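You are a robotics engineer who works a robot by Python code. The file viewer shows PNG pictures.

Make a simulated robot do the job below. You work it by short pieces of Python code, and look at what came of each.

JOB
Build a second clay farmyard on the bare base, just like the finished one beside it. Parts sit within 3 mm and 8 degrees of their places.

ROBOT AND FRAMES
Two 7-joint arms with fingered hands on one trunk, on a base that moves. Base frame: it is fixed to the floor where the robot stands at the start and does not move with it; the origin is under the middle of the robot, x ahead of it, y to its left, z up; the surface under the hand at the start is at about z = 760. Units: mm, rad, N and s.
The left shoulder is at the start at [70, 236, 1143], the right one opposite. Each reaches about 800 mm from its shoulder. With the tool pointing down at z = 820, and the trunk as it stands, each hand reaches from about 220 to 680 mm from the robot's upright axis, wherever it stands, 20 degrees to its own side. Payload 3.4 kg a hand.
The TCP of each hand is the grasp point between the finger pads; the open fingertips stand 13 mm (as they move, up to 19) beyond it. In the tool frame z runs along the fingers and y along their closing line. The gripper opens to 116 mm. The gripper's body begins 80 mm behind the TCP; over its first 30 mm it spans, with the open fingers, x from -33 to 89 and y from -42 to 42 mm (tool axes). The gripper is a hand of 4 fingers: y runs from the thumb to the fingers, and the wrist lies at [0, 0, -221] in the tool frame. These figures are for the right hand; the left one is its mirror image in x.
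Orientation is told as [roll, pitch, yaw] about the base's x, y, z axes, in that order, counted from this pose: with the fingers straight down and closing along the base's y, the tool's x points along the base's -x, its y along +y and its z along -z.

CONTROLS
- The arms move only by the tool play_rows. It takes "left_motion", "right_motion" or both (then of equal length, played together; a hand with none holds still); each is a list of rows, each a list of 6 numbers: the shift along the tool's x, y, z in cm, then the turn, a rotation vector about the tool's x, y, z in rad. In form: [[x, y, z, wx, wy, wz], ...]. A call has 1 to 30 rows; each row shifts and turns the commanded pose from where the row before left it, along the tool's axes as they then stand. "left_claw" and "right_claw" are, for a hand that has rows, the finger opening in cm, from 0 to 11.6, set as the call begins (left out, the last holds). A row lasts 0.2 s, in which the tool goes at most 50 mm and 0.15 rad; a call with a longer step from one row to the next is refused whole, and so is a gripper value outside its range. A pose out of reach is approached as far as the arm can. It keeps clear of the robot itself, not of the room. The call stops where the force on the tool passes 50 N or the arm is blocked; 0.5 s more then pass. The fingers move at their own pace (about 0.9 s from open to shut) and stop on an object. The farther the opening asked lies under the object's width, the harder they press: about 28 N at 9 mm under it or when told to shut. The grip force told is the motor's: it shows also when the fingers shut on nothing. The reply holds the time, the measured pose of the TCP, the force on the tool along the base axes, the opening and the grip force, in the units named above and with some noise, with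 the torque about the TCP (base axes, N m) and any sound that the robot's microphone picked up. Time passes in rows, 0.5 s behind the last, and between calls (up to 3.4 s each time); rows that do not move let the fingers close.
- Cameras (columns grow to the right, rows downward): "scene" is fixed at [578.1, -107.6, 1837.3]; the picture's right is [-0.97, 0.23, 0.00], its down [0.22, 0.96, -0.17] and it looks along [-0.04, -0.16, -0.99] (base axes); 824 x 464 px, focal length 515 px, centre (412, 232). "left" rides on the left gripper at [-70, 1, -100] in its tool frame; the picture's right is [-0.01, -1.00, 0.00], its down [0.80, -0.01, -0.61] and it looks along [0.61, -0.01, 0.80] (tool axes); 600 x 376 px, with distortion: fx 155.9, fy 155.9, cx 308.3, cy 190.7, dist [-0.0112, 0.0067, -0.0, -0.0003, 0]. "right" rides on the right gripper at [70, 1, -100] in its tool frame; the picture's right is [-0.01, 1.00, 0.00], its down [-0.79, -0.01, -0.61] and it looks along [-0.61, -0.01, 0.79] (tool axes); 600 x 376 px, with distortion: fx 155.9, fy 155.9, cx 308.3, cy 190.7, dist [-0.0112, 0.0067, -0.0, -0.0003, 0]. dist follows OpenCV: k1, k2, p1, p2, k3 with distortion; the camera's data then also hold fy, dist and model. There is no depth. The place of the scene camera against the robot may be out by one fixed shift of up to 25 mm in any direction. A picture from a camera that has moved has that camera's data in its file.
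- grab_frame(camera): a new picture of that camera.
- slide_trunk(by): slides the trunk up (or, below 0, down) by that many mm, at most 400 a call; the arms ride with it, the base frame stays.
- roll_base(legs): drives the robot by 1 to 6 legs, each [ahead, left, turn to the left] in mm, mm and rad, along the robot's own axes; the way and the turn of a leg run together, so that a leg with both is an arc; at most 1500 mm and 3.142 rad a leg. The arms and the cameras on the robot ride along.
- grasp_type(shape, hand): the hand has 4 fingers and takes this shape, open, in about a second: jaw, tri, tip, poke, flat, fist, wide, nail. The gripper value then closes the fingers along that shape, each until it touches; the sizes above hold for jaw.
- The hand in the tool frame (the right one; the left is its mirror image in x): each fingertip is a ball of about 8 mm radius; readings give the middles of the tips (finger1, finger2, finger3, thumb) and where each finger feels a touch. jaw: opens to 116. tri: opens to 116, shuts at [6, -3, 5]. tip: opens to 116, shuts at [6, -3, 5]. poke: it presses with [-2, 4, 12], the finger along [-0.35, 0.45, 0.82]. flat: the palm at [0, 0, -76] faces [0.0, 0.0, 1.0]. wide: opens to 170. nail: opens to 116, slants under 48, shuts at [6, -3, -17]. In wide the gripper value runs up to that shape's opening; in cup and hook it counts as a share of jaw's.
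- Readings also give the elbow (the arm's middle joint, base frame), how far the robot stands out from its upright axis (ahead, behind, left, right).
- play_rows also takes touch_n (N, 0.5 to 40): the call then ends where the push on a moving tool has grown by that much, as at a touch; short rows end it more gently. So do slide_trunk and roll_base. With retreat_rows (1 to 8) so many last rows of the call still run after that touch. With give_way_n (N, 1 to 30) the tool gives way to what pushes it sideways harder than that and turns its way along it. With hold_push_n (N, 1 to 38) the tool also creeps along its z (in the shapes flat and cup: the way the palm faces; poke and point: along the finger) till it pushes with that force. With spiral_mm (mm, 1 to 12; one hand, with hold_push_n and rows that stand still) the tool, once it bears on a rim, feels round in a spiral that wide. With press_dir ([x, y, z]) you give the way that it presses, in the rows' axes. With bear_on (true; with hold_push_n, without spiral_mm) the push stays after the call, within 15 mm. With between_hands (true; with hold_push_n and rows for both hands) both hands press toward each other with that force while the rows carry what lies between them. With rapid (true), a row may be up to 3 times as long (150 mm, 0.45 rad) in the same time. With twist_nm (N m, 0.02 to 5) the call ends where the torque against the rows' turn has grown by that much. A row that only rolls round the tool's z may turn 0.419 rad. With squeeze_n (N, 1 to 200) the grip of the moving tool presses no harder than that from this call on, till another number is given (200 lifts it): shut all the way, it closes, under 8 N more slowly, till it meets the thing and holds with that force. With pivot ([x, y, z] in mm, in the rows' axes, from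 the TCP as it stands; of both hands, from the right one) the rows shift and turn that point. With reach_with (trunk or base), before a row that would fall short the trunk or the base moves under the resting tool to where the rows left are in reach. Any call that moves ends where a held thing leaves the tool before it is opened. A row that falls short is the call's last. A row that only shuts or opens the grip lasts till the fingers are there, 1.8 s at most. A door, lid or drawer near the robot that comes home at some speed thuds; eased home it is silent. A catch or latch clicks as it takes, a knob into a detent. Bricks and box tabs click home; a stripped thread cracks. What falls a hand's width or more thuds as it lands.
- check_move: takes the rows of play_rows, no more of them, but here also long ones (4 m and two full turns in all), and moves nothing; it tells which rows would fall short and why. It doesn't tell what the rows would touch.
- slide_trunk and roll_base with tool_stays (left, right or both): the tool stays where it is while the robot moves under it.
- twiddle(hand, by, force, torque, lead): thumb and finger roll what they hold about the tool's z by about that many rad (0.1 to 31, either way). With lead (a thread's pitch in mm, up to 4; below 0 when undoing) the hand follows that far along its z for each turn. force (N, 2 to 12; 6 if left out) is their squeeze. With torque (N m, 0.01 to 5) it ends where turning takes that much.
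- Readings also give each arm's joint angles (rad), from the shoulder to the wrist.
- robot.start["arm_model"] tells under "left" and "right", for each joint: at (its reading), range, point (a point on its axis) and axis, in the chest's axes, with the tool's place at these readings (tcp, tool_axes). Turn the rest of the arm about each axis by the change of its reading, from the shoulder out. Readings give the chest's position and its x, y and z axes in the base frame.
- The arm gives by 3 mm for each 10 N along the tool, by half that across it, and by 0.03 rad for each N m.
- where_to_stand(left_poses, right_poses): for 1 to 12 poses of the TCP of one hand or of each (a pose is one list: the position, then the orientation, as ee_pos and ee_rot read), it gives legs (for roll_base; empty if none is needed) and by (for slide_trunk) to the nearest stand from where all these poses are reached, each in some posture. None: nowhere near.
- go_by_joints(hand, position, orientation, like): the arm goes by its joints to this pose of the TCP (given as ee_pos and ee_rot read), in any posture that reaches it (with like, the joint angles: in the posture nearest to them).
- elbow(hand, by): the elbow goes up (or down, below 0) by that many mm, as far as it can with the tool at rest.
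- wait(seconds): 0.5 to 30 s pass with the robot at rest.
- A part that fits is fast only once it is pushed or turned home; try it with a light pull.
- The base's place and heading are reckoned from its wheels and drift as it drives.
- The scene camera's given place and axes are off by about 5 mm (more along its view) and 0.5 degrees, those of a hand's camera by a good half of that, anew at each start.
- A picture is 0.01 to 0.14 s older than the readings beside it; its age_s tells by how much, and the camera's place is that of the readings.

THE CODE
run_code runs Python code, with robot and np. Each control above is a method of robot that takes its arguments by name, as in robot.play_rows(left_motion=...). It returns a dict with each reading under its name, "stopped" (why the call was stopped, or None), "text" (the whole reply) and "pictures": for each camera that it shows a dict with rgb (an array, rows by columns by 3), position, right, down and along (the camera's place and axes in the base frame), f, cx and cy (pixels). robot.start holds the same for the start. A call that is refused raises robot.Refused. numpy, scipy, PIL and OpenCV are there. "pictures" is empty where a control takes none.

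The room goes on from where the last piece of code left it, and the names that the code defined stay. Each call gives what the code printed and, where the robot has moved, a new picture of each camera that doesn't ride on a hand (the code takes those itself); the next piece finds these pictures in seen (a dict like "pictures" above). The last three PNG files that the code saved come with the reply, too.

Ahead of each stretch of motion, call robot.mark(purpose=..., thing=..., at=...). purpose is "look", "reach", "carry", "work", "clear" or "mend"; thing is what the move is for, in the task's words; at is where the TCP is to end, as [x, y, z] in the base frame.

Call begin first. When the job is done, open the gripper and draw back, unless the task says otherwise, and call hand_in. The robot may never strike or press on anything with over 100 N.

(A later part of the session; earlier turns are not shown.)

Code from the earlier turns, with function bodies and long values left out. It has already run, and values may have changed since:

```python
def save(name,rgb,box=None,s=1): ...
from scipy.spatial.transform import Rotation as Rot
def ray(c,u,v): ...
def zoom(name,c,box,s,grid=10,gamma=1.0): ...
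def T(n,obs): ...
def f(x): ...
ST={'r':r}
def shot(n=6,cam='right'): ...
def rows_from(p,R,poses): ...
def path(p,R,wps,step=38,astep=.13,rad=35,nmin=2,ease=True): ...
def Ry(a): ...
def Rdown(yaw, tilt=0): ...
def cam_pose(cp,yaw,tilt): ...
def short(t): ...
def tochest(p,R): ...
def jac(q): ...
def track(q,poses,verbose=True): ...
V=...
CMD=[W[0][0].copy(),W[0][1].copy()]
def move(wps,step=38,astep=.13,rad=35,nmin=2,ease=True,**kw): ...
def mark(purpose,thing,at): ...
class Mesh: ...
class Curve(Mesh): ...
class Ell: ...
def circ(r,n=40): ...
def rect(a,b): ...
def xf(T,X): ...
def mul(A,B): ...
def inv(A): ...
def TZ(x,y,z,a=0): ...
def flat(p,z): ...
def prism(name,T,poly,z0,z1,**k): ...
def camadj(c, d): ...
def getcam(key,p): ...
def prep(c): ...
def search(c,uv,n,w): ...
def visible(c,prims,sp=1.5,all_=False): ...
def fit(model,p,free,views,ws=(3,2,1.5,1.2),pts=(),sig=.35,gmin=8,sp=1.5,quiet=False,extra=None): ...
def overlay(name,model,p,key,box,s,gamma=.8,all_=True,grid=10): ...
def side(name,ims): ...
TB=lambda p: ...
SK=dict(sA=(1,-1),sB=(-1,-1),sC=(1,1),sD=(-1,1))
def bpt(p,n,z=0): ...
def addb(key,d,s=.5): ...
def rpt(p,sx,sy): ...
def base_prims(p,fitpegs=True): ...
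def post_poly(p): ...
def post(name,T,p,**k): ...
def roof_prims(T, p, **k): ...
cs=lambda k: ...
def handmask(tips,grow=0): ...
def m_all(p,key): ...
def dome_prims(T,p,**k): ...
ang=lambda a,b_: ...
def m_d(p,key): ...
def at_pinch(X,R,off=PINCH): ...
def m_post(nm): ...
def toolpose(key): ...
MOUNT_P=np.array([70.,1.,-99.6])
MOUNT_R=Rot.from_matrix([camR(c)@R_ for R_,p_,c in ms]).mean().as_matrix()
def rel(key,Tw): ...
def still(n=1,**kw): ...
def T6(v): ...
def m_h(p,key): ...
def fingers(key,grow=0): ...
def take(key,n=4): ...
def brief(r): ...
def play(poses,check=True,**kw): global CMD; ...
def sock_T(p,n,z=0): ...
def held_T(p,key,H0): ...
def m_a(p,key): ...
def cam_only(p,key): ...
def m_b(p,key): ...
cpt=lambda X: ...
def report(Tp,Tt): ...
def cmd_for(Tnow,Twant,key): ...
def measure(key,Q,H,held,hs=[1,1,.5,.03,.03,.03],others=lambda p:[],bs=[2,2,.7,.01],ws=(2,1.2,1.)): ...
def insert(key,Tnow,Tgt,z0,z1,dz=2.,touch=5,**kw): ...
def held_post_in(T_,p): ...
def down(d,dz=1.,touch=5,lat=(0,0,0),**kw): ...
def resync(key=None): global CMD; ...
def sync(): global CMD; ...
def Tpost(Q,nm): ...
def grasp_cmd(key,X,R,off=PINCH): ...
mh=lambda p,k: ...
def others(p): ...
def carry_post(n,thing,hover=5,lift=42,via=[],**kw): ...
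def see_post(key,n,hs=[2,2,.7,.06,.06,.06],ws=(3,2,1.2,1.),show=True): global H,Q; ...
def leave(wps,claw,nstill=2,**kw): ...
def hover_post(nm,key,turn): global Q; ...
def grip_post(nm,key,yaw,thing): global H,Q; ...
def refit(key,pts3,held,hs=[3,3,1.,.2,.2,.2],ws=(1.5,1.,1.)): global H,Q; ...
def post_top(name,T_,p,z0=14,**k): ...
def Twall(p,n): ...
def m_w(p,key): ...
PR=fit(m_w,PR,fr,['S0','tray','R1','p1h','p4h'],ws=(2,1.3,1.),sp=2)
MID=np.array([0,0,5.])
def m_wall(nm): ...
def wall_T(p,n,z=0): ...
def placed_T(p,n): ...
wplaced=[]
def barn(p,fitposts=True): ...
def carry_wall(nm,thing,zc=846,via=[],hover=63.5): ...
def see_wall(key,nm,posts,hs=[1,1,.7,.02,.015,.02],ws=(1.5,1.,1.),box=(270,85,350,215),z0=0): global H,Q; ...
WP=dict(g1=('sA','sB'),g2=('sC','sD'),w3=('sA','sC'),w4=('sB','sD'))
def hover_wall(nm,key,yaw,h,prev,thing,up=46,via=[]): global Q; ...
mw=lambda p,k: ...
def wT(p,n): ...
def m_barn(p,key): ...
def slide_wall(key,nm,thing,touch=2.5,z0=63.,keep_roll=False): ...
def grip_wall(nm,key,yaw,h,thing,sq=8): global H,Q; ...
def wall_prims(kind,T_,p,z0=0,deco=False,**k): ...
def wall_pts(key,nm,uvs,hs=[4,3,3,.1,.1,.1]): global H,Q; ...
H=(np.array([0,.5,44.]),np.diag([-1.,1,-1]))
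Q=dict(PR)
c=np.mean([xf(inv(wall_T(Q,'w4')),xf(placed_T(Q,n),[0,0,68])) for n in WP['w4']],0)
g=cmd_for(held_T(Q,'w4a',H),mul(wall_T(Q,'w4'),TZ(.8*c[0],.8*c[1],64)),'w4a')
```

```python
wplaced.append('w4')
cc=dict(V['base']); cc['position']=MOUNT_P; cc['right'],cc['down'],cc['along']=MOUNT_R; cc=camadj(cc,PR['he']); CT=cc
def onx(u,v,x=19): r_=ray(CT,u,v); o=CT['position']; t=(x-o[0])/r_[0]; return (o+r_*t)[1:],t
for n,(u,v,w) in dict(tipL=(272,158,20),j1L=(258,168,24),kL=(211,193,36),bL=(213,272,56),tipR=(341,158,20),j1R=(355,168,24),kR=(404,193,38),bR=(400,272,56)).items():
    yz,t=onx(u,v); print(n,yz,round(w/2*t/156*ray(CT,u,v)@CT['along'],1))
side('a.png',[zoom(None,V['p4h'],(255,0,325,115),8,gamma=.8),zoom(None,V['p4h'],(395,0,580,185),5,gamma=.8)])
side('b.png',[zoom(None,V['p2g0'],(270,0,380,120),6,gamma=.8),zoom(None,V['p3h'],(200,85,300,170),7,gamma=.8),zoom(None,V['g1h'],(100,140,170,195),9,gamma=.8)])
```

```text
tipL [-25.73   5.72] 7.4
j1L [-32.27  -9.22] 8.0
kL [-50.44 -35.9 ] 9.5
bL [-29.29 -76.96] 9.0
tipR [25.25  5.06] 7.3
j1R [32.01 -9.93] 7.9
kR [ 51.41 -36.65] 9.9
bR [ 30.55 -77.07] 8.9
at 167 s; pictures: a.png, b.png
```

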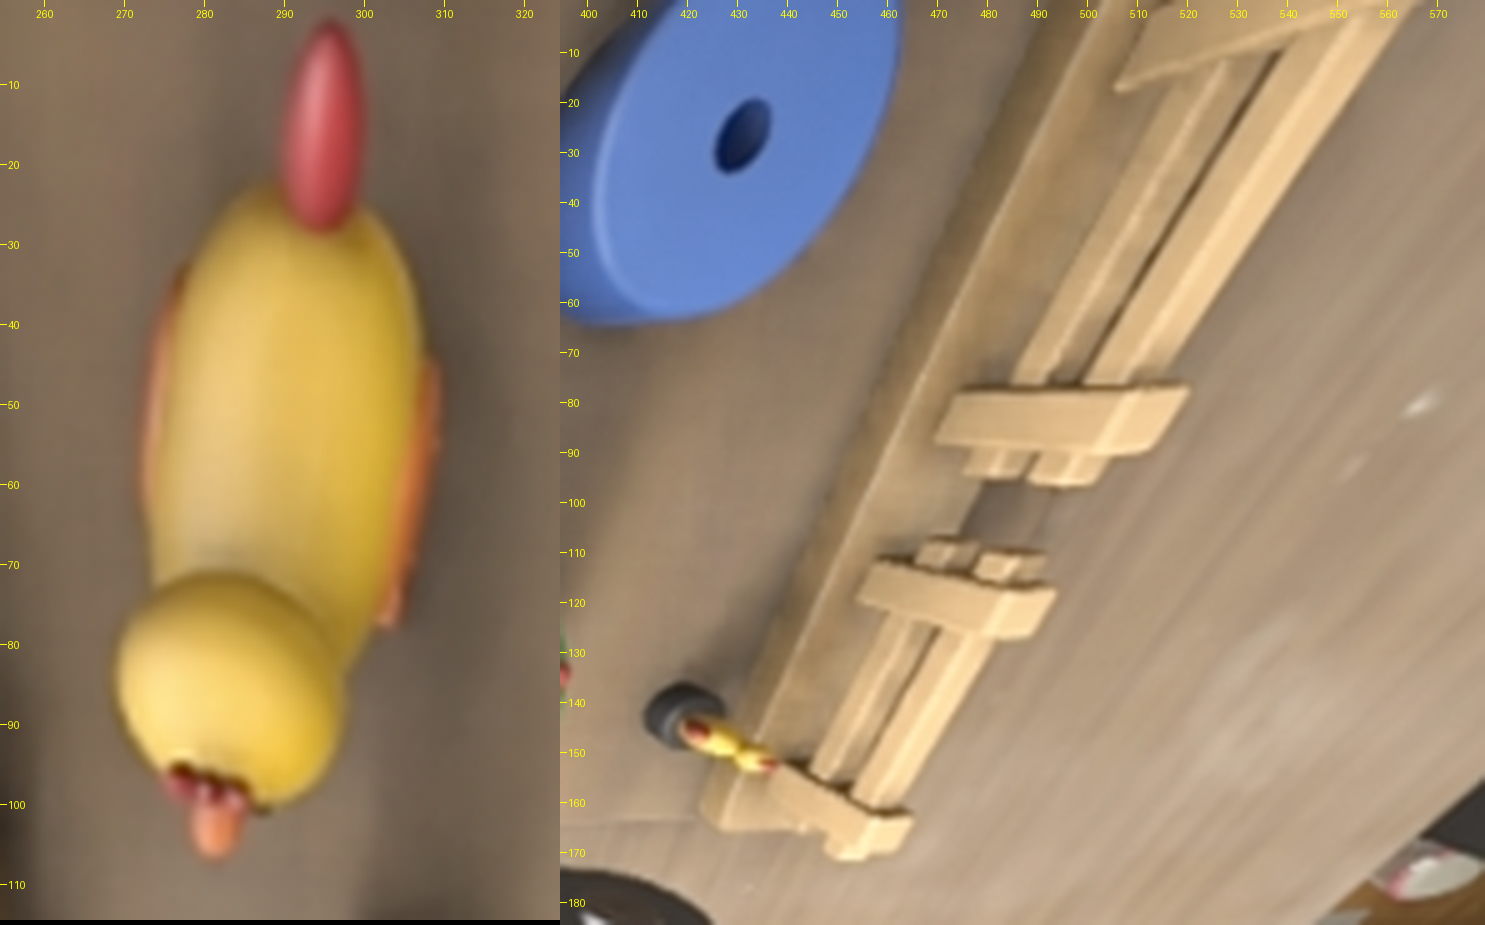

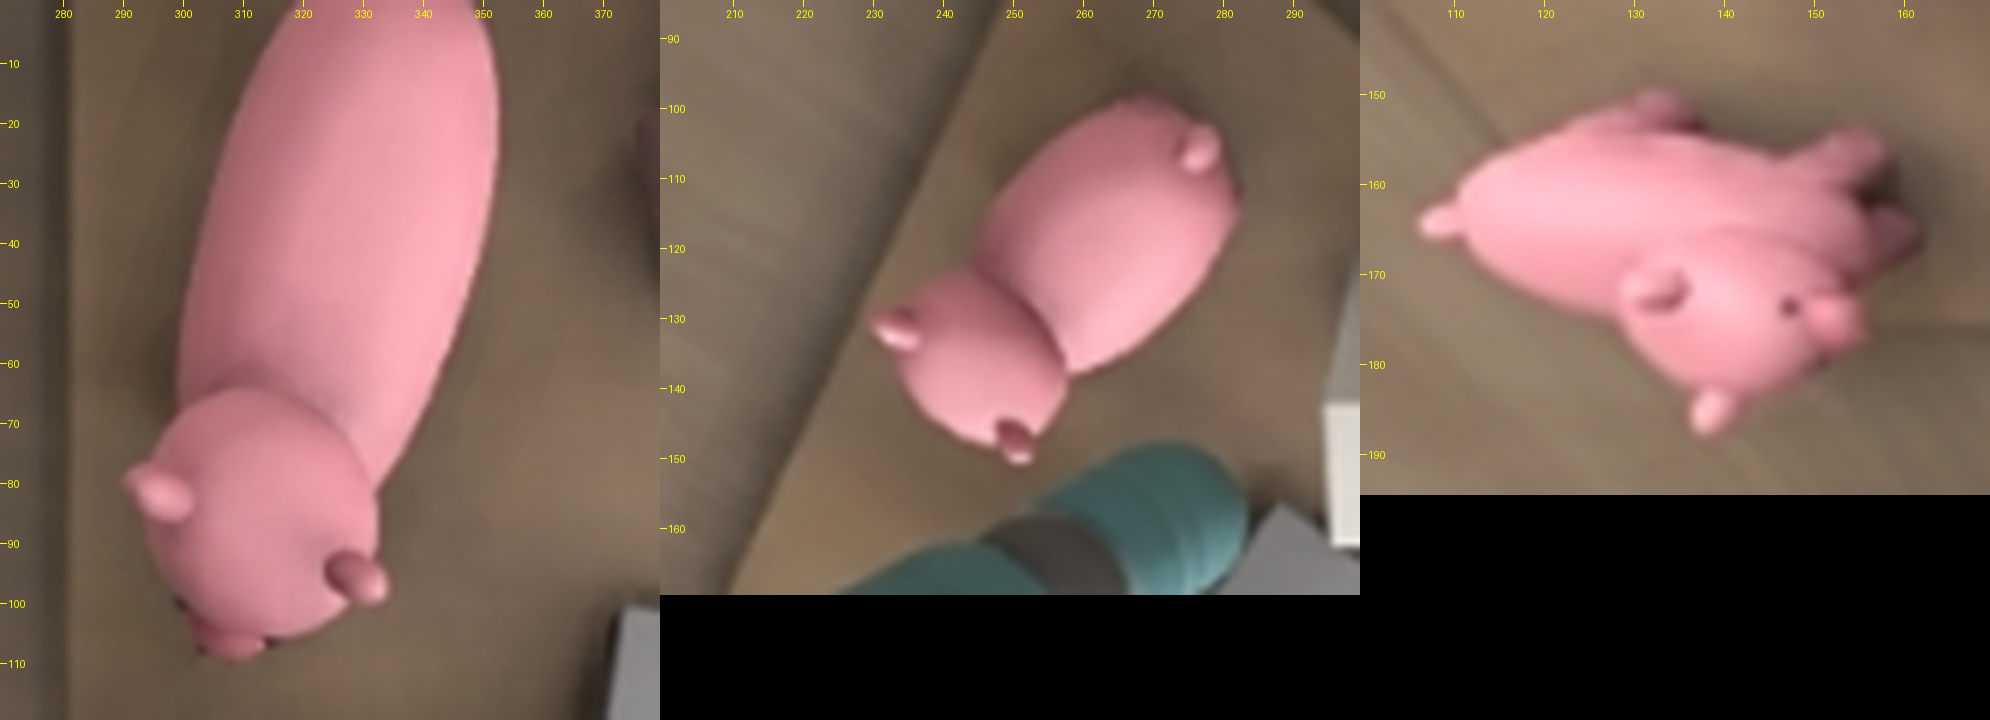

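```python
c4=cs('p4h')
T('f3 far post top',[(c4,460.3,166),(cs('tray'),355.7,246.8),(cs('R1'),261,133.5)])
T('f3 near post top',[(c4,488,122.5),(cs('tray'),358.3,232),(cs('S0'),456,357.3)])
T('f2 far post top',[(c4,511.3,83.5),(cs('tray'),360.3,223.3),(cs('S0'),451.3,344.7)])
T('f2 near post top',[(cs('tray'),364,205),(cs('S0'),443.5,322.5)])
T('f1 far',[(cs('tray'),366.3,193),(cs('S0'),438.3,309)]);T('f1 near',[(cs('tray'),371.3,170),(cs('S0'),430.7,286.8)])
T('rack',[(cs('tray'),360.7,154.5),(cs('S0'),423.3,282.3)]);T('rack',[(cs('tray'),372,154.3),(cs('S0'),432,279.2)])
zoom('a.png',V['R1'],(220,15,280,145),9,gamma=.8)
zoom('b.png',V['w4h'],(390,0,600,160),5,gamma=.8)
```

```text
f3 far post top [516.24  20.5  806.21] [[0.2, -1.1], [1.8, -1.6], [-1.5, 2.0]]
f3 near post top [526.86 -23.85 810.83] [[-1.1, -0.9], [0.4, 0.4], [-0.1, 0.1]]
f2 far post top [530.57 -49.88 811.37] [[-1.1, 1.7], [0.2, -0.0], [-0.3, -0.4]]
f2 near post top [535.19 -93.18 808.57] [[-0.0, 0.0], [0.0, -0.0]]
f1 far [ 539.39 -120.6   810.03] [[0.0, -0.0], [-0.0, 0.0]]
f1 near [ 544.56 -165.61  810.97] [[0.1, -0.1], [-0.1, 0.1]]
rack [ 555.85 -179.46  775.18] [[0.2, -0.1], [-0.1, 0.1]]
rack [ 536.89 -182.11  776.98] [[-0.1, 0.1], [0.1, -0.1]]
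at 167 s; pictures: a.png, b.png
```

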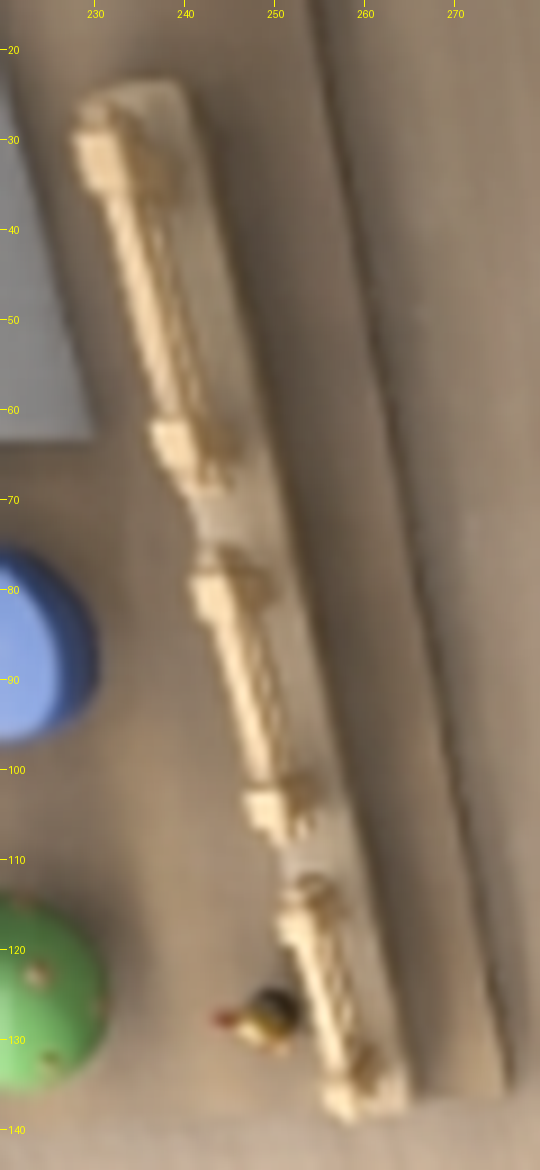

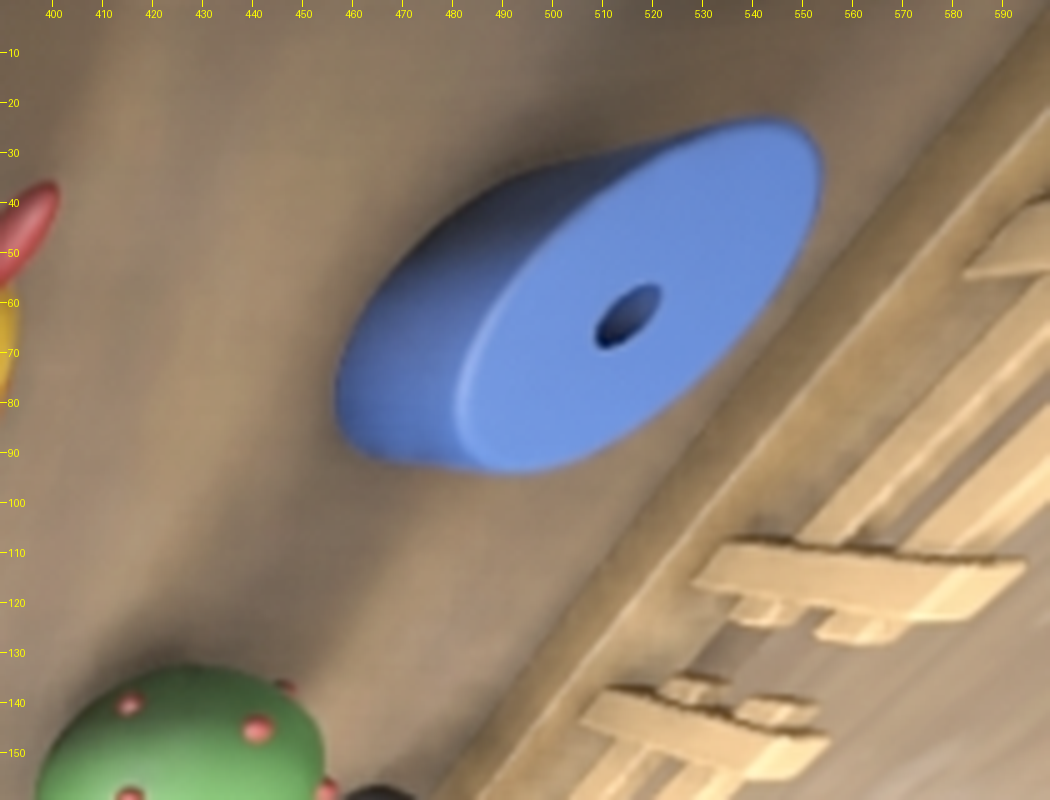

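```python
def fence_prims(T_,p,pegs=False,**k):
    pr=[prism('fp',T_,rect(p['fa'],p['fb'])+[s_*22,0],0,p['fh'],**k) for s_ in(-1,1)]
    pr+=[prism('fr',T_,rect(p['fl'],p['ft']),z-p['fv']/2,z+p['fv']/2,**k) for z in(p['fz1'],p['fz2'])]
    if pegs: pr+=[prism('fg',T_,circ(2.4,12)+[s_*22,0],-8,0,fit=False) for s_ in(-1,1)]
    return pr
PR.update(fa=8.,fb=8.,fh=32.,fl=60.,ft=5.,fv=6.,fz1=11.,fz2=24.,zf=778.,F1=np.array([542,-143,1.697]),F2=np.array([533,-71.5,1.697]),F3=np.array([524,-1,1.697]))
Tf=lambda p,n:TZ(p[n][0],p[n][1],p['zf'],p[n][2])
def m_f(p,key): return sum([fence_prims(Tf(p,n),p) for n in('F1','F2','F3')],[])
PR['d_p4h']=np.zeros(6)
vs=['S0','tray','R1','p4h','w4h','p4g']
cp=[('F2',[-22+4,-4,0],'p4h',(505.5,17.7)),('F2',[22+4,-4,0],'p4h',(469.3,88)),('F3',[-22+4,-4,0],'p4h',(453.7,119.5)),('F2',[22-4,4,32],'p4h',(520.3,76.7)),('F3',[-22-4,4,32],'p4h',(493.7,117.7)),('F3',[22-4,4,32],'p4h',(465,163)),
    ('F2',[22+4,-4,0],'w4h',(527.7,116.3)),('F2',[22-4,4,32],'w4h',(594.7,112)),('F3',[-22-4,4,32],'w4h',(555.3,147.5)),('F3',[-22+4,-4,0],'w4h',(505.3,144))]
pts=[((lambda p,n=n,X=X:xf(Tf(p,n),[X[0],X[1],p['fh'] if X[2] else 0])),k,np.array(uv),1.) for n,X,k,uv in cp]
pts+=[((lambda p,n=n,x=x:xf(Tf(p,n),[x,0,p['fh']])),k,np.array(uv),.6) for n,x,k,uv in [('F1',-22,'tray',(371.3,170)),('F1',22,'tray',(366.3,193)),('F2',-22,'tray',(364,205)),('F2',22,'tray',(360.3,223.3)),('F3',-22,'tray',(358.3,232)),('F1',-22,'S0',(430.7,286.8)),('F1',22,'S0',(438.3,309)),('F2',22,'S0',(451.3,344.7)),('F3',22,'S0',(464.3,381)),('F1',-22,'R1',(230.3,32)),('F1',22,'R1',(238.7,63.7)),('F2',22,'R1',(248.7,104.5)),('F3',22,'R1',(257.3,136.5))]]
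dv={'d_'+k:[.8,.8,.8,2,2,2] for k in('p4h','w4h','p4g')}
Q=fit(lambda p,k:[],PR,dict(F1=[5,5,.03],F2=[5,5,.03],F3=[5,5,.03],zf=4,fh=3,**dv),[],ws=(1,1),pts=pts)
Q=fit(m_f,Q,dict(F1=[3,3,.03],F2=[3,3,.03],F3=[3,3,.03],zf=3,fh=2,fa=1,fb=1,fl=3,ft=1,fv=1,fz1=3,fz2=3,**dv),['S0','tray','R1','p4h','w4h'],ws=(2.5,1.5,1.),sp=2.5,gmin=5)
side('a.png',[overlay(None,m_f,Q,'p4h',(410,0,580,180),5),overlay(None,m_f,Q,'w4h',(490,40,600,170),7)])
```

```text
F1 [542.037, -143.349, 1.691] +- [0.47, 0.42, 0.02]
   F2 [533.212, -72.235, 1.696] +- [0.58, 0.48, 0.01]
   F3 [524.035, -0.688, 1.698] +- [0.59, 0.56, 0.02]
   zf 780.985 +- 0.85
   fh 29.849 +- 0.56
   d_p4h [-0.129, 0.917, 0.601, -1.206, -0.696, 0.799] +- [0.66, 0.59, 0.63, 1.88, 1.84, 1.88]
   d_w4h [-0.241, -0.282, 0.238, 0.114, -0.572, -0.504] +- [0.74, 0.6, 0.64, 1.91, 1.78, 1.84]
   d_p4g [0.0, 0.0, 0.0, 0.0, 0.0, 0.0] +- [0.8, 0.8, 0.8, 2.0, 2.0, 2.0]
   {'pts': (23, 0.25)}
   F1 [541.626, -143.193, 1.7] +- [0.07, 0.11, 0.0]
   F2 [532.607, -71.775, 1.696] +- [0.07, 0.12, 0.0]
   F3 [523.601, -0.511, 1.698] +- [0.07, 0.13, 0.0]
   zf 781.532 +- 0.17
   fh 29.664 +- 0.1
   fa 7.96 +- 0.0423
   fb 9.18 +- 0.09
   fl 61.12 +- 0.1
   ft 4.428 +- 0.0391
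   fv 6.637 +- 0.0376
   fz1 10.187 +- 0.08
   fz2 23.277 +- 0.09
   d_p4h [-0.521, 1.895, 0.109, -0.238, -0.448, 2.121] +- [0.32, 0.34, 0.32, 1.16, 1.48, 1.4]
   d_w4h [-0.999, 0.595, -0.487, 2.293, -0.988, -0.16] +- [0.37, 0.42, 0.39, 1.0, 1.5, 1.43]
   d_p4g [0.0, 0.0, 0.0, 0.0, 0.0, 0.0] +- [0.8, 0.8, 0.8, 2.0, 2.0, 2.0]
   {'S0': (168, 0.42), 'tray': (182, 0.4), 'R1': (194, 0.54), 'p4h': (530, 0.23), 'w4h': (459, 0.24)}
at 167 s; pictures: a.png
```

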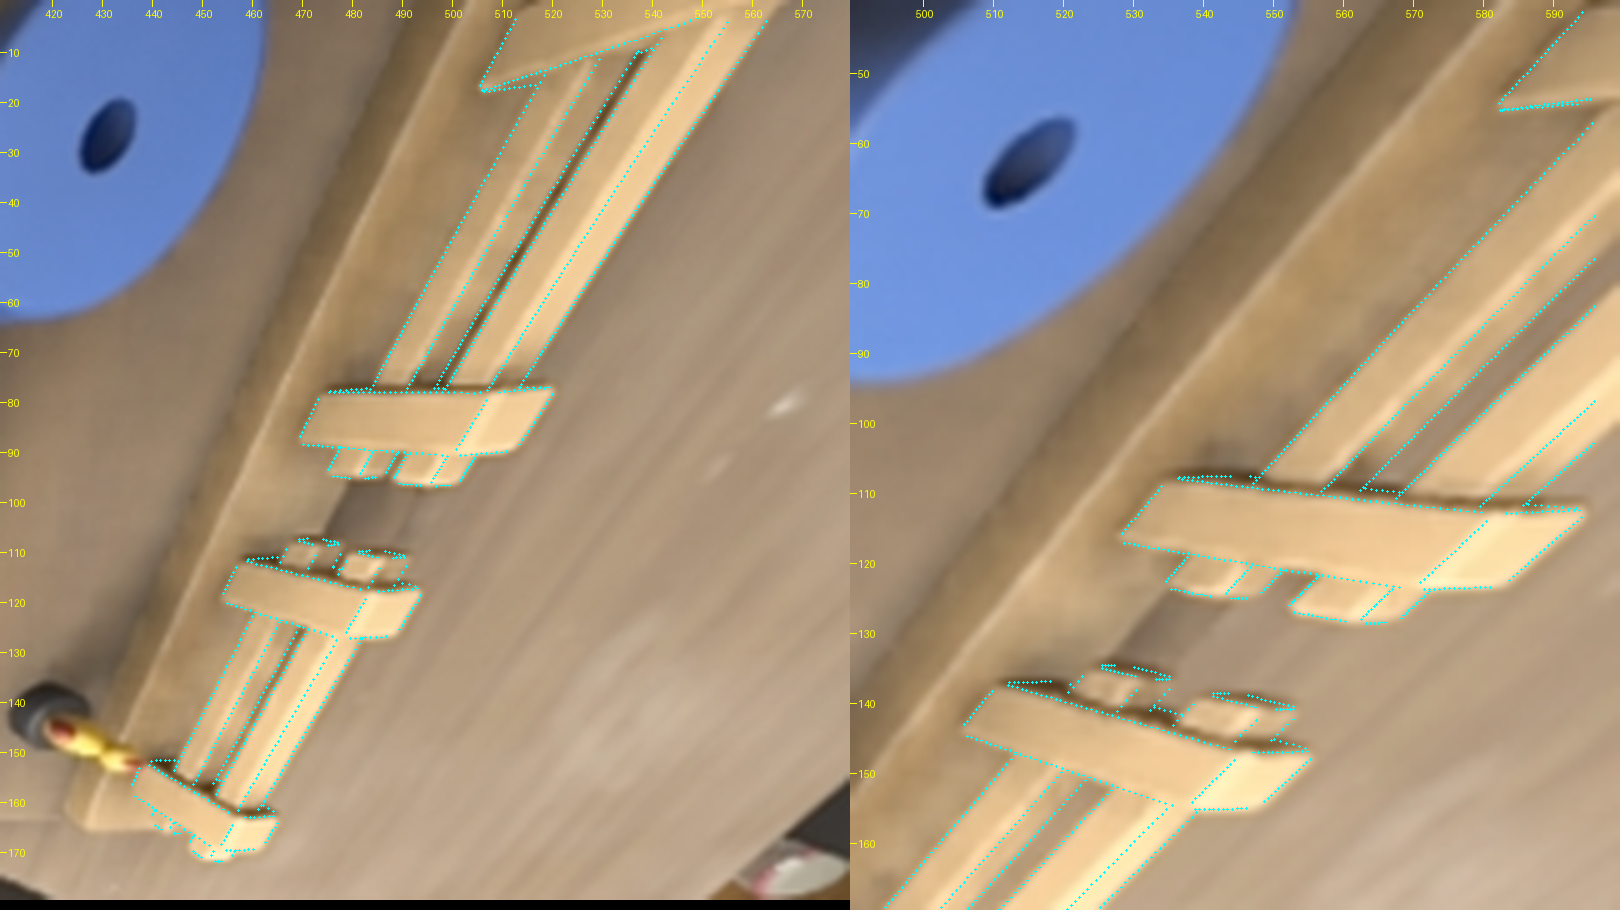

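```python
for k in ('F1','F2','F3','fa','fl','ft','fv','fz1','fz2'): PR[k]=Q[k]
PR.update(fb=8.6,fh=30.,zf=781.)
def hover_fence(nm,key,wps,rad):
    global Q
    g=at_pinch([PR[nm][0],PR[nm][1],PR['zf']+48],Rdown(PR[nm][2]),MID)
    move(wps+[(g[0]+[0,0,22],g[1]),g],rad=rad+[20],step=40)
    take(key); mf=lambda p,k:fence_prims(Tf(p,nm),p)
    Q=fit(mf,PR,{nm:[3,3,.02],'zf':.7},[key],ws=(3,2,1.2,1.),sp=1,gmin=5)
    side('a.png',[zoom(None,V[key],(275,95,340,220),7,gamma=1.2),overlay(None,mf,Q,key,(275,95,340,220),7,gamma=1.2)])
mark('clear','door wall',CMD[0]+[0,0,75])
still(1,right_claw=2.2)
mark('reach','first fence',[PR['F1'][0],PR['F1'][1],807])
hover_fence('F1','F1h',[(np.r_[CMD[0][:2],895],CMD[1])],[14])
```

```text
t 168.3 pos [736.4, -454.3, 814.2] F [-0.09, -0.1, 0.29] T [0.02, -0.04, 0.05] gap 23.0 grip 0.2 q [ 2.64  1.19  1.27  1.54  1.11  0.9  -1.15]  
t 171.7 pos [540.0, -143.5, 833.9] F [0.2, -0.3, 0.5] T [0.01, 0.0, -0.01] gap 22.8 grip 0.2 q [ 2.3   0.18  2.21  2.27  1.29  0.58 -0.54]  
F1h tool-cmd [-1.68 -0.68 -0.37] [-2.81  3.05  4.27] tips [[19.2, 19.6, 4.4], [-19.4, 19.2, 5.7], [-19.4, -19.1, 4.1], [18.4, -19.5, 4.7]] None
   F1 [541.662, -143.731, 1.699] +- [0.03, 0.13, 0.0]
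   zf 782.309 +- 0.28
   {'F1h': (324, 0.31)}
at 172 s; pictures: scene, a.png
```

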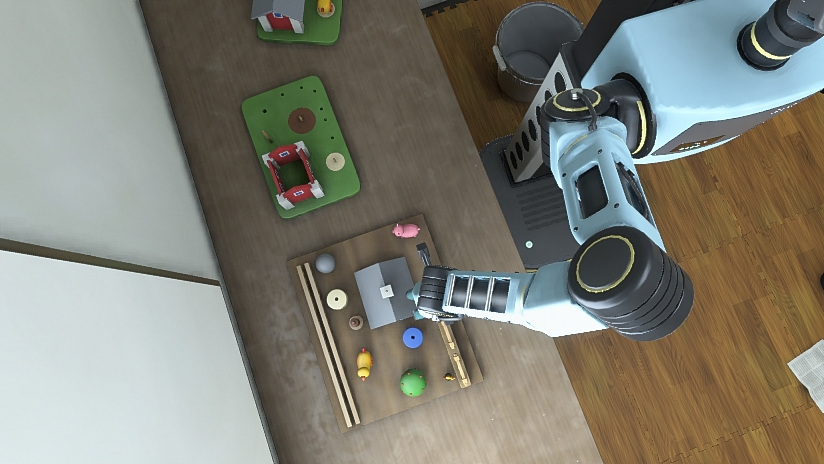

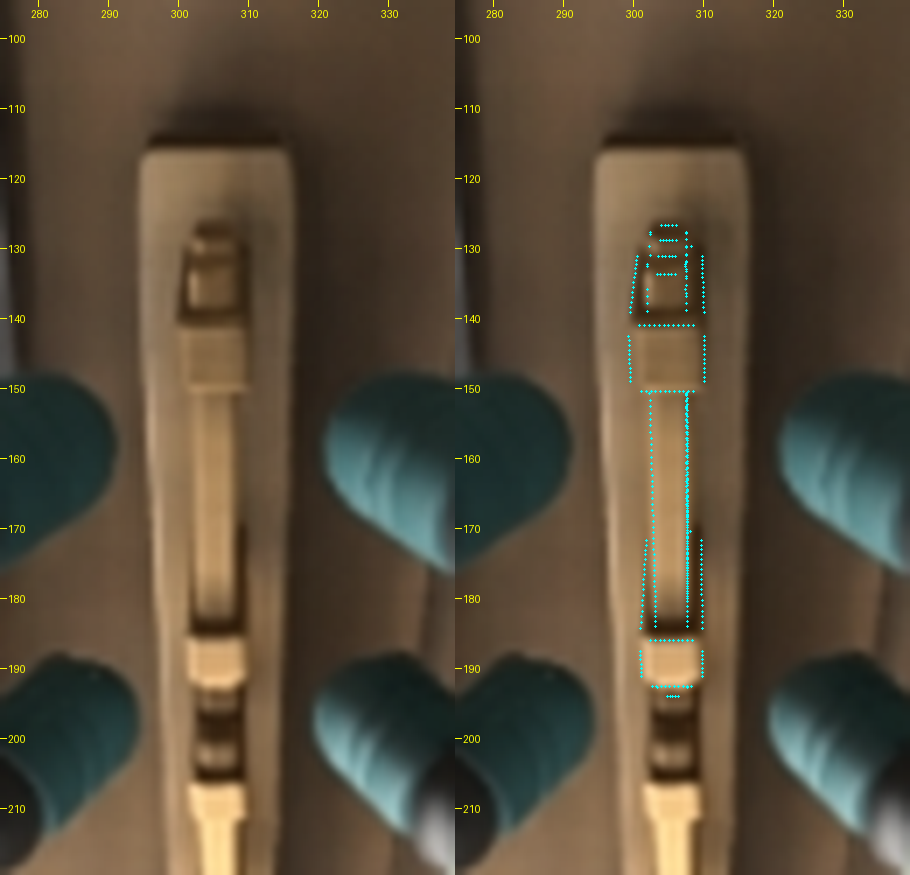

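```python
FT=dict(F1=(-54,-192,0.),F2=(-100,-152,np.pi/2),F3=(-100,-82,np.pi/2))
def fence_T(p,n,z=0): x,y,a=FT[n]; return mul(TB(p),TZ(x,y,z,a))
H=(np.array([0,0,26.]),np.diag([-1.,1,-1]))
tgt=mul(fence_T(PR,'F1',16),inv(H))
wps=[(CMD[0]+[0,0,25],CMD[1]),(np.array([640,-420,870.]),Rdown(.9)),(np.array([670,-570,860.]),Rdown(.4)),(tgt[0]+[0,0,25],tgt[1]),tgt]
ps=path(*CMD,wps,36,.13,40); print(len(ps),short(robot.check_move(right_motion=rows_from(*CMD,ps))['text']),ST['r']['right_elbow'])
CH=np.array(ST['r']['chest position']); CA=np.array(ST['r']['chest axes']).T
qs=np.array(track(ST['r']['right_joint angles'],ps,False)); print(qs[::3])
```

```text
19 every row is in reach [374.0, -101.1, 1308.3]
[[ 2.31  0.13  2.18  2.28  1.25  0.62 -0.48]
 [ 2.38  0.32  1.9   2.35  1.27  0.66 -0.59]
 [ 2.4   0.58  1.61  2.26  1.27  0.77 -0.63]
 [ 2.42  0.87  1.35  2.05  1.28  0.93 -0.53]
 [ 2.46  1.22  1.11  1.77  1.36  1.14 -0.33]
 [ 2.39  1.66  0.91  1.24  1.59  1.4   0.08]
 [ 2.25  1.94  0.9   0.82  1.76  1.43  0.37]]
at 172 s; pictures: scene
```

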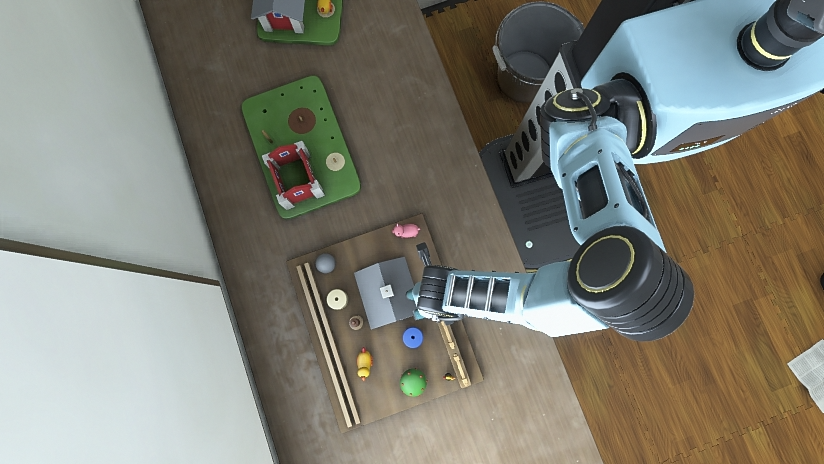

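```python
def grip_fence(nm,key,thing,h=22.):
    global Q,H
    Tw=Tf(Q,nm); g=grasp_cmd(key,xf(Tw,[0,0,h]),Rdown(Q[nm][2]),np.array([0,0,5.])); mark('reach',thing,g[0])
    move([(g[0]+[0,0,14],g[1]),g],step=14,rad=6)
    still(6,right_claw=0,squeeze_n=8)
    k2=nm+'g'; take(k2)
    H=(np.array([0,0,h+4.]),np.diag([-1.,1,-1])); Q['hh']=np.zeros(6)
    mh=lambda p,k:fence_prims(held_T(p,k,H),p)
    Q=fit(mh,Q,dict(hh=[1.5,1.5,1,.03,.02,.03]),[k2],ws=(3,2,1.2,1.),sp=1,gmin=5)
    side('a.png',[zoom(None,V[k2],(280,105,335,225),7,gamma=1.1),overlay(None,mh,Q,k2,(280,105,335,225),7,gamma=1.1)])
    H=mul(inv(toolpose(k2)),held_T(Q,k2,H)); Q['hh']=np.zeros(6); print(H[0],np.degrees(Rot.from_matrix(H[1]@np.diag([-1,1,-1])).as_rotvec()))
grip_fence('F1','F1h','first fence')
```

```text
t 172.9 pos [543.0, -143.6, 809.6] F [0.4, 0.2, 0.9] T [-0.02, 0.0, 0.0] gap 22.8 grip 0.2 q [ 2.27  0.26  2.27  2.24  1.37  0.5  -0.61]  
t 174.9 pos [541.9, -143.6, 809.3] F [-0.11, -0.03, 0.06] T [-0.01, -0.01, 0.04] gap 8.4 grip 8.0 q [ 2.27  0.27  2.27  2.24  1.38  0.5  -0.61]  
F1g tool-cmd [-0.82 -1.09 -0.81] [-7.03 -1.69  2.75] tips [[18.4, 9.5, 4.0], [-19.2, 8.3, 3.5], [-19.0, -11.1, 3.8], [18.8, -9.8, 4.3]] [[19.0, 4.9, 3.8], [-19.5, 3.6, 5.2], [-18.7, -6.3, 3.1], [18.7, -3.7, 4.1]]
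   hh [0.081, -0.279, -0.474, -0.025, 0.026, 0.017] +- [0.17, 0.03, 0.3, 0.0, 0.0, 0.0]
   {'F1g': (330, 0.47)}
[ 0.63 -0.07 26.01] [-1.44  1.47  1.  ]
at 175 s; pictures: scene, a.png
```

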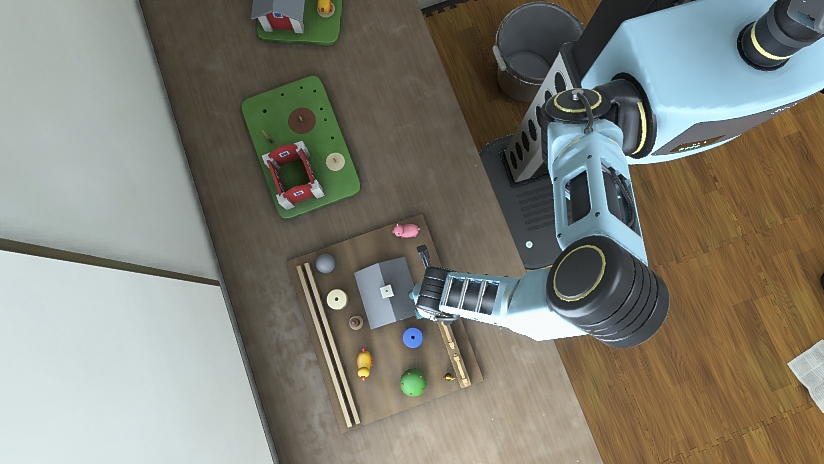

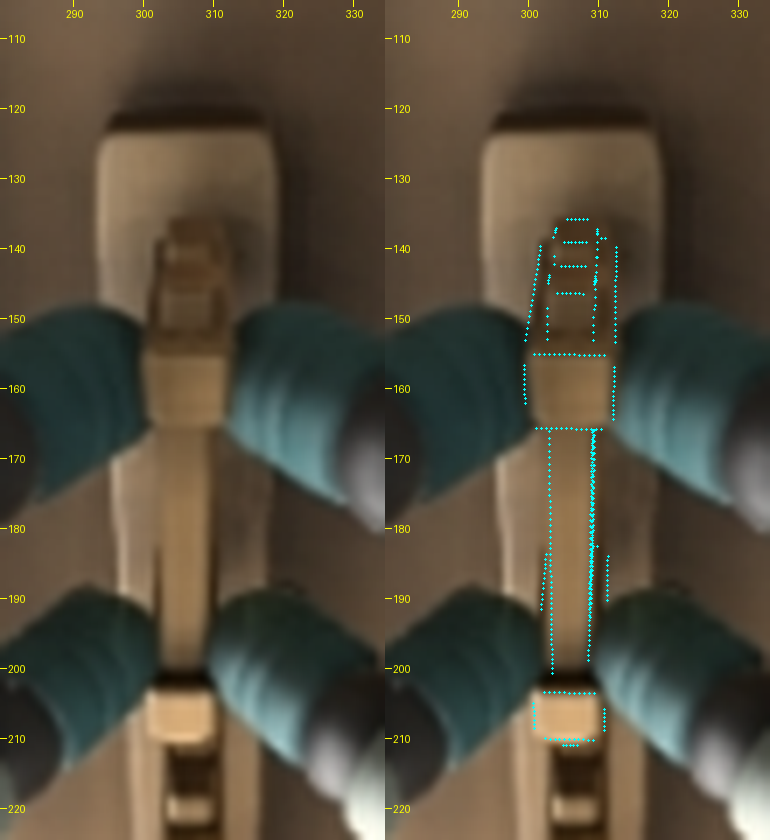

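```python
PR.update(fb=8.1,ft=4.7); sync()
def carry_fence(nm,thing,via,hover=17):
    tgt=mul(fence_T(PR,nm,hover),inv(H)); mark('carry',thing,tgt[0])
    p0,R_=CMD[0].copy(),CMD[1].copy()
    ps=[(p0+[0,0,z],R_) for z in(3,8,16)]+path(p0+[0,0,16],R_,[(np.r_[p0[:2],874],R_)]+via+[(tgt[0]+[0,0,26],tgt[1]),tgt],36,.13,[22]+[50]*len(via)+[18])
    play(ps)
fplaced=[]
def scene_prims(p):
    return base_prims(p)+barn(p,False)+sum([fence_prims(fence_T(p,n),p,fit=False) for n in fplaced],[])
def see(key,held,Tgt,hs,box,ws=(2,1.2,1.),s=7,gamma=.8,new=True,gmin=5):
    global Q,H
    if new: take(key)
    Q=dict(PR); Q['hh']=np.zeros(6)
    m=lambda p,k,f=True:scene_prims(p)+held(held_T(p,k,H),p,fit=f)
    Q=fit(lambda p,k:m(p,k,False),Q,dict(B=[3,3,2,.02]),[key],ws=(4,2,1.2,1.),sp=1)
    Q=fit(lambda p,k:held(held_T(p,k,H),p),Q,dict(hh=hs),[key],ws=ws,sp=1,gmin=gmin)
    side('a.png',[zoom(None,V[key],box,s,gamma=gamma),overlay(None,m,Q,key,box,s,gamma=gamma)])
    H=mul(inv(toolpose(key)),held_T(Q,key,H)); Q['hh']=np.zeros(6)
    return report(held_T(Q,key,H),Tgt(Q))
carry_fence('F1','first fence',[(np.array([625,-420,874.]),Rdown(.9)),(np.array([665,-580,862.]),Rdown(.4))])
D=see('F1a',fence_prims,lambda p:fence_T(p,'F1'),[1,1,.7,.03,.02,.02],(275,105,340,225))
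```

```text
sync [-1.1  -1.04 -1.04]
t 180.7 pos [746.2, -644.1, 817.3] F [0.5, 0.6, 0.2] T [0.0, 0.04, 0.03] gap 8.5 grip 8.4 q [2.35 1.88 0.82 0.93 1.76 1.4  0.29]  
F1a tool-cmd [0.34 0.62 0.57] [-4.59  0.85 10.47] tips [[18.4, 9.5, 4.0], [-19.2, 8.3, 3.5], [-19.0, -11.1, 3.8], [19.1, -10.5, 3.2]] [[19.4, 4.5, 4.2], [-18.5, 2.7, 3.8], [-19.1, -5.9, 3.8], [18.0, -5.1, 3.2]]
   B [767.283, -448.827, 773.721, 0.155] +- [0.02, 0.06, 0.05, 0.0]
   {'F1a': (506, 0.25)}
   hh [0.207, 0.345, -0.623, -0.005, 0.003, 0.008] +- [0.17, 0.03, 0.33, 0.0, 0.0, 0.0]
   {'F1a': (321, 0.37)}
part in target frame: pos [ 1.29  1.   17.71] rot deg [0.02 0.25 0.11]
at 181 s; pictures: scene, a.png
```

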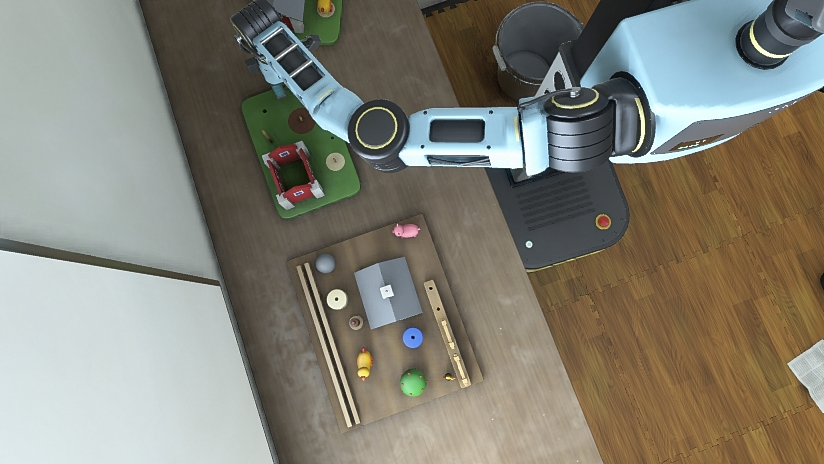

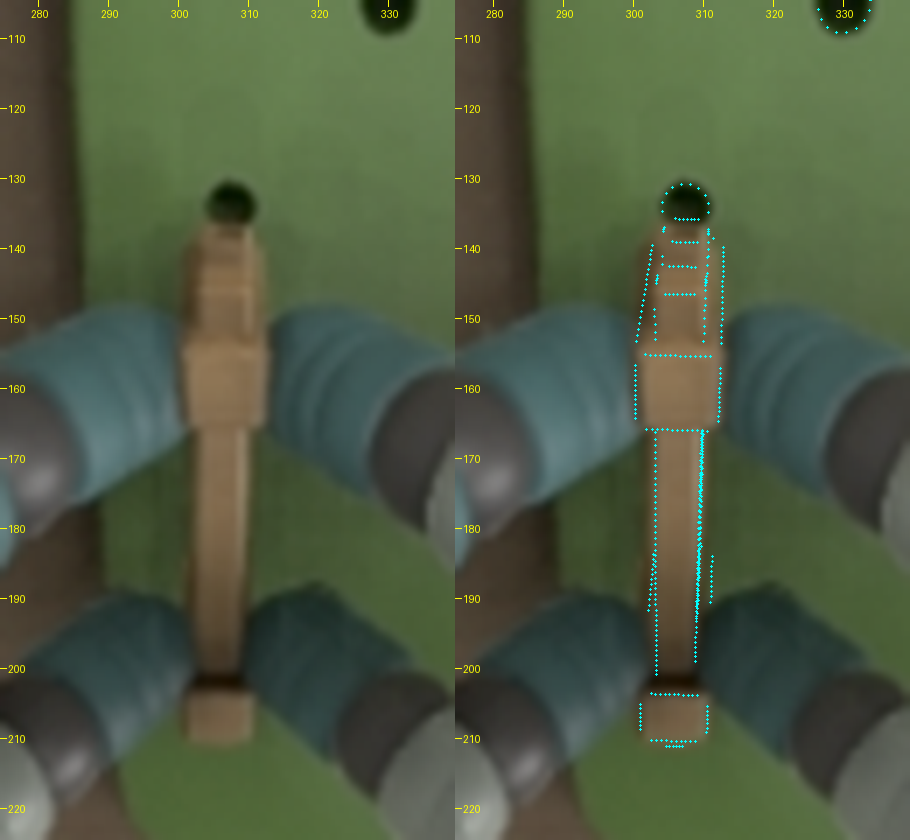

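```python
mark('work','first fence',CMD[0]-[0,0,18])
r=insert('F1a',held_T(Q,'F1a',H),fence_T(Q,'F1'),15,-4,dz=1.6,touch=2.5)
if r['stopped']: sync()
D=see('F1b',fence_prims,lambda p:fence_T(p,'F1'),[1,1,.7,.03,.02,.02],(275,105,340,225))
```

```text
t 182.5 pos [745.6, -645.8, 811.4] F [-0.5, -0.1, 2.8] T [-0.03, 0.04, 0.05] gap 8.5 grip 7.6 q [2.35 1.89 0.83 0.93 1.76 1.39 0.3 ] STOPPED stopped in row 7 (right hand): the force on the tool changed by as much as was asked; the commanded pose now lies on the row's line, as far along as the tool got {'stopped in row 7 (right hand)': "the force on the tool changed by as much as was asked; the commanded pose now lies on the row's line, as far along as the tool got"}
   sync [ 2.69  1.33 16.95]
F1b tool-cmd [-0.92 -1.46 -0.65] [-9.4  -1.16  3.96] tips [[18.9, 9.3, 2.9], [-19.6, 8.8, 4.4], [-19.0, -11.1, 3.8], [19.1, -10.5, 3.2]] [[19.5, 4.4, 2.0], [-19.4, 2.7, 3.9], [-18.7, -4.8, 3.8], [18.1, -4.7, 2.5]]
   B [767.878, -449.147, 773.329, 0.155] +- [0.02, 0.06, 0.05, 0.0]
   {'F1b': (551, 0.26)}
   hh [-0.139, -0.069, 0.445, -0.006, -0.032, 0.012] +- [0.14, 0.03, 0.26, 0.0, 0.0, 0.0]
   {'F1b': (333, 0.44)}
part in target frame: pos [ 1.63 -0.85 12.3 ] rot deg [ 0.12 -1.91 -0.97]
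at 183 s; pictures: scene, a.png
```

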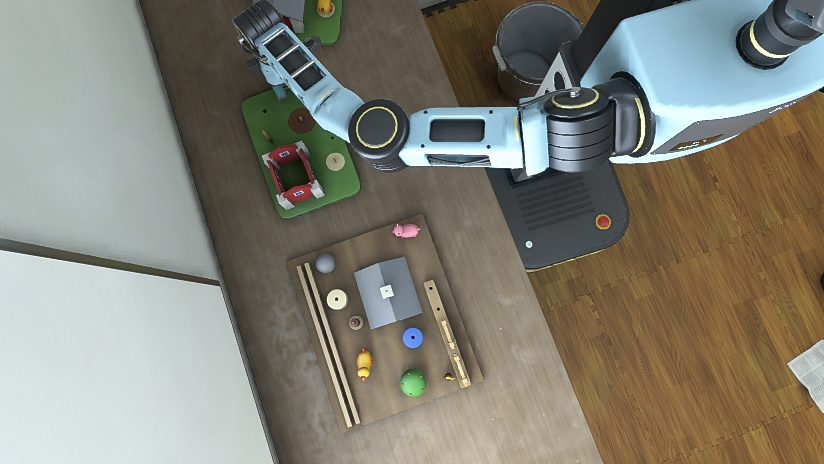

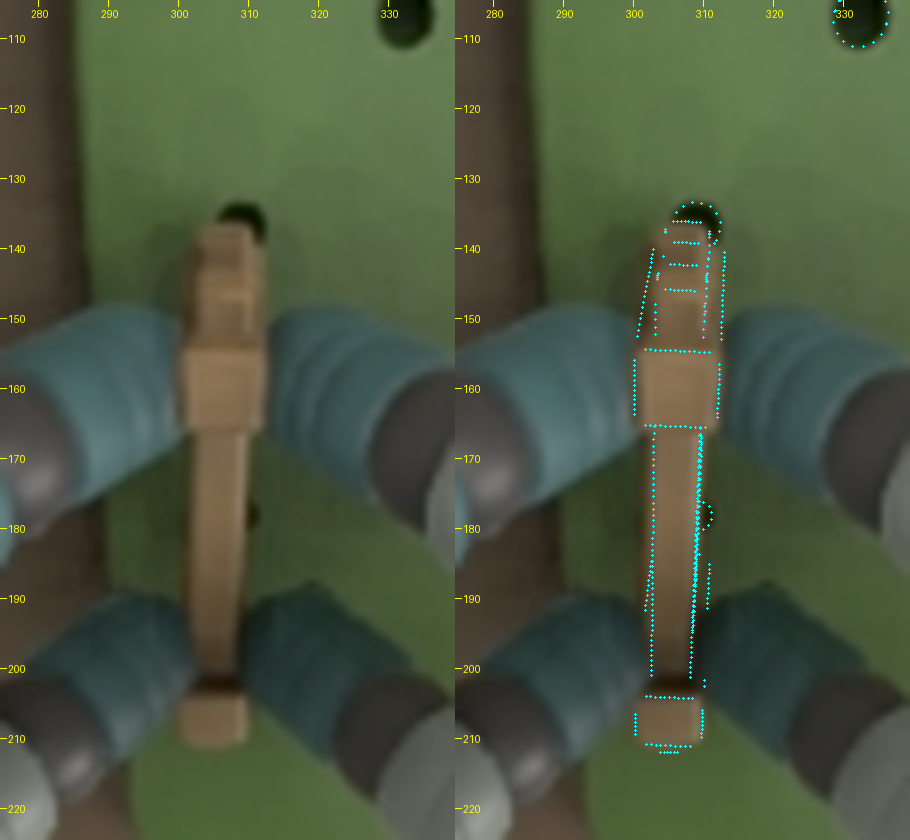

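```python
def hop(key,Tnow,Twant,up=2.5):
    g=cmd_for(Tnow,Twant,key); p0=CMD[0].copy()
    play([(p0+[0,0,up],CMD[1]),((p0+[0,0,up]+g[0])/2,Rot.from_matrix([CMD[1],g[1]]).mean().as_matrix()),g,g],check=False)
mark('mend','first fence',CMD[0]-[0,0,12])
hop('F1b',held_T(Q,'F1b',H),fence_T(Q,'F1',15.3),3)
D=see('F1c',fence_prims,lambda p:fence_T(p,'F1'),[.5,.5,.3,.02,.01,.02],(285,115,330,220),s=9)
print('pegs',xf(D,[[-22,0,-12],[22,0,-12]]))
```

```text
t 183.9 pos [745.6, -644.9, 814.4] F [0.1, -0.6, -0.2] T [0.02, -0.03, 0.0] gap 8.5 grip 8.3 q [2.33 1.91 0.82 0.87 1.75 1.41 0.32]  
F1c tool-cmd [-1.   -0.81 -0.16] [-1.99  2.12  5.9 ] tips [[18.9, 9.3, 2.9], [-19.6, 8.8, 4.4], [-19.0, -11.1, 3.8], [19.1, -10.5, 3.2]] [[19.0, 5.0, 3.2], [-19.5, 3.2, 3.9], [-19.0, -5.6, 3.8], [18.0, -4.9, 3.1]]
   B [767.234, -448.483, 774.628, 0.155] +- [0.02, 0.06, 0.05, 0.0]
   {'F1c': (484, 0.25)}
   hh [-0.15, 0.098, 0.333, -0.005, -0.001, 0.002] +- [0.11, 0.03, 0.2, 0.0, 0.0, 0.0]
   {'F1c': (305, 0.42)}
part in target frame: pos [ 0.76  0.23 14.12] rot deg [ 0.7   0.09 -0.01]
pegs [[-21.26   0.38   2.16]
 [ 22.74   0.37   2.08]]
at 184 s; pictures: scene, a.png
```

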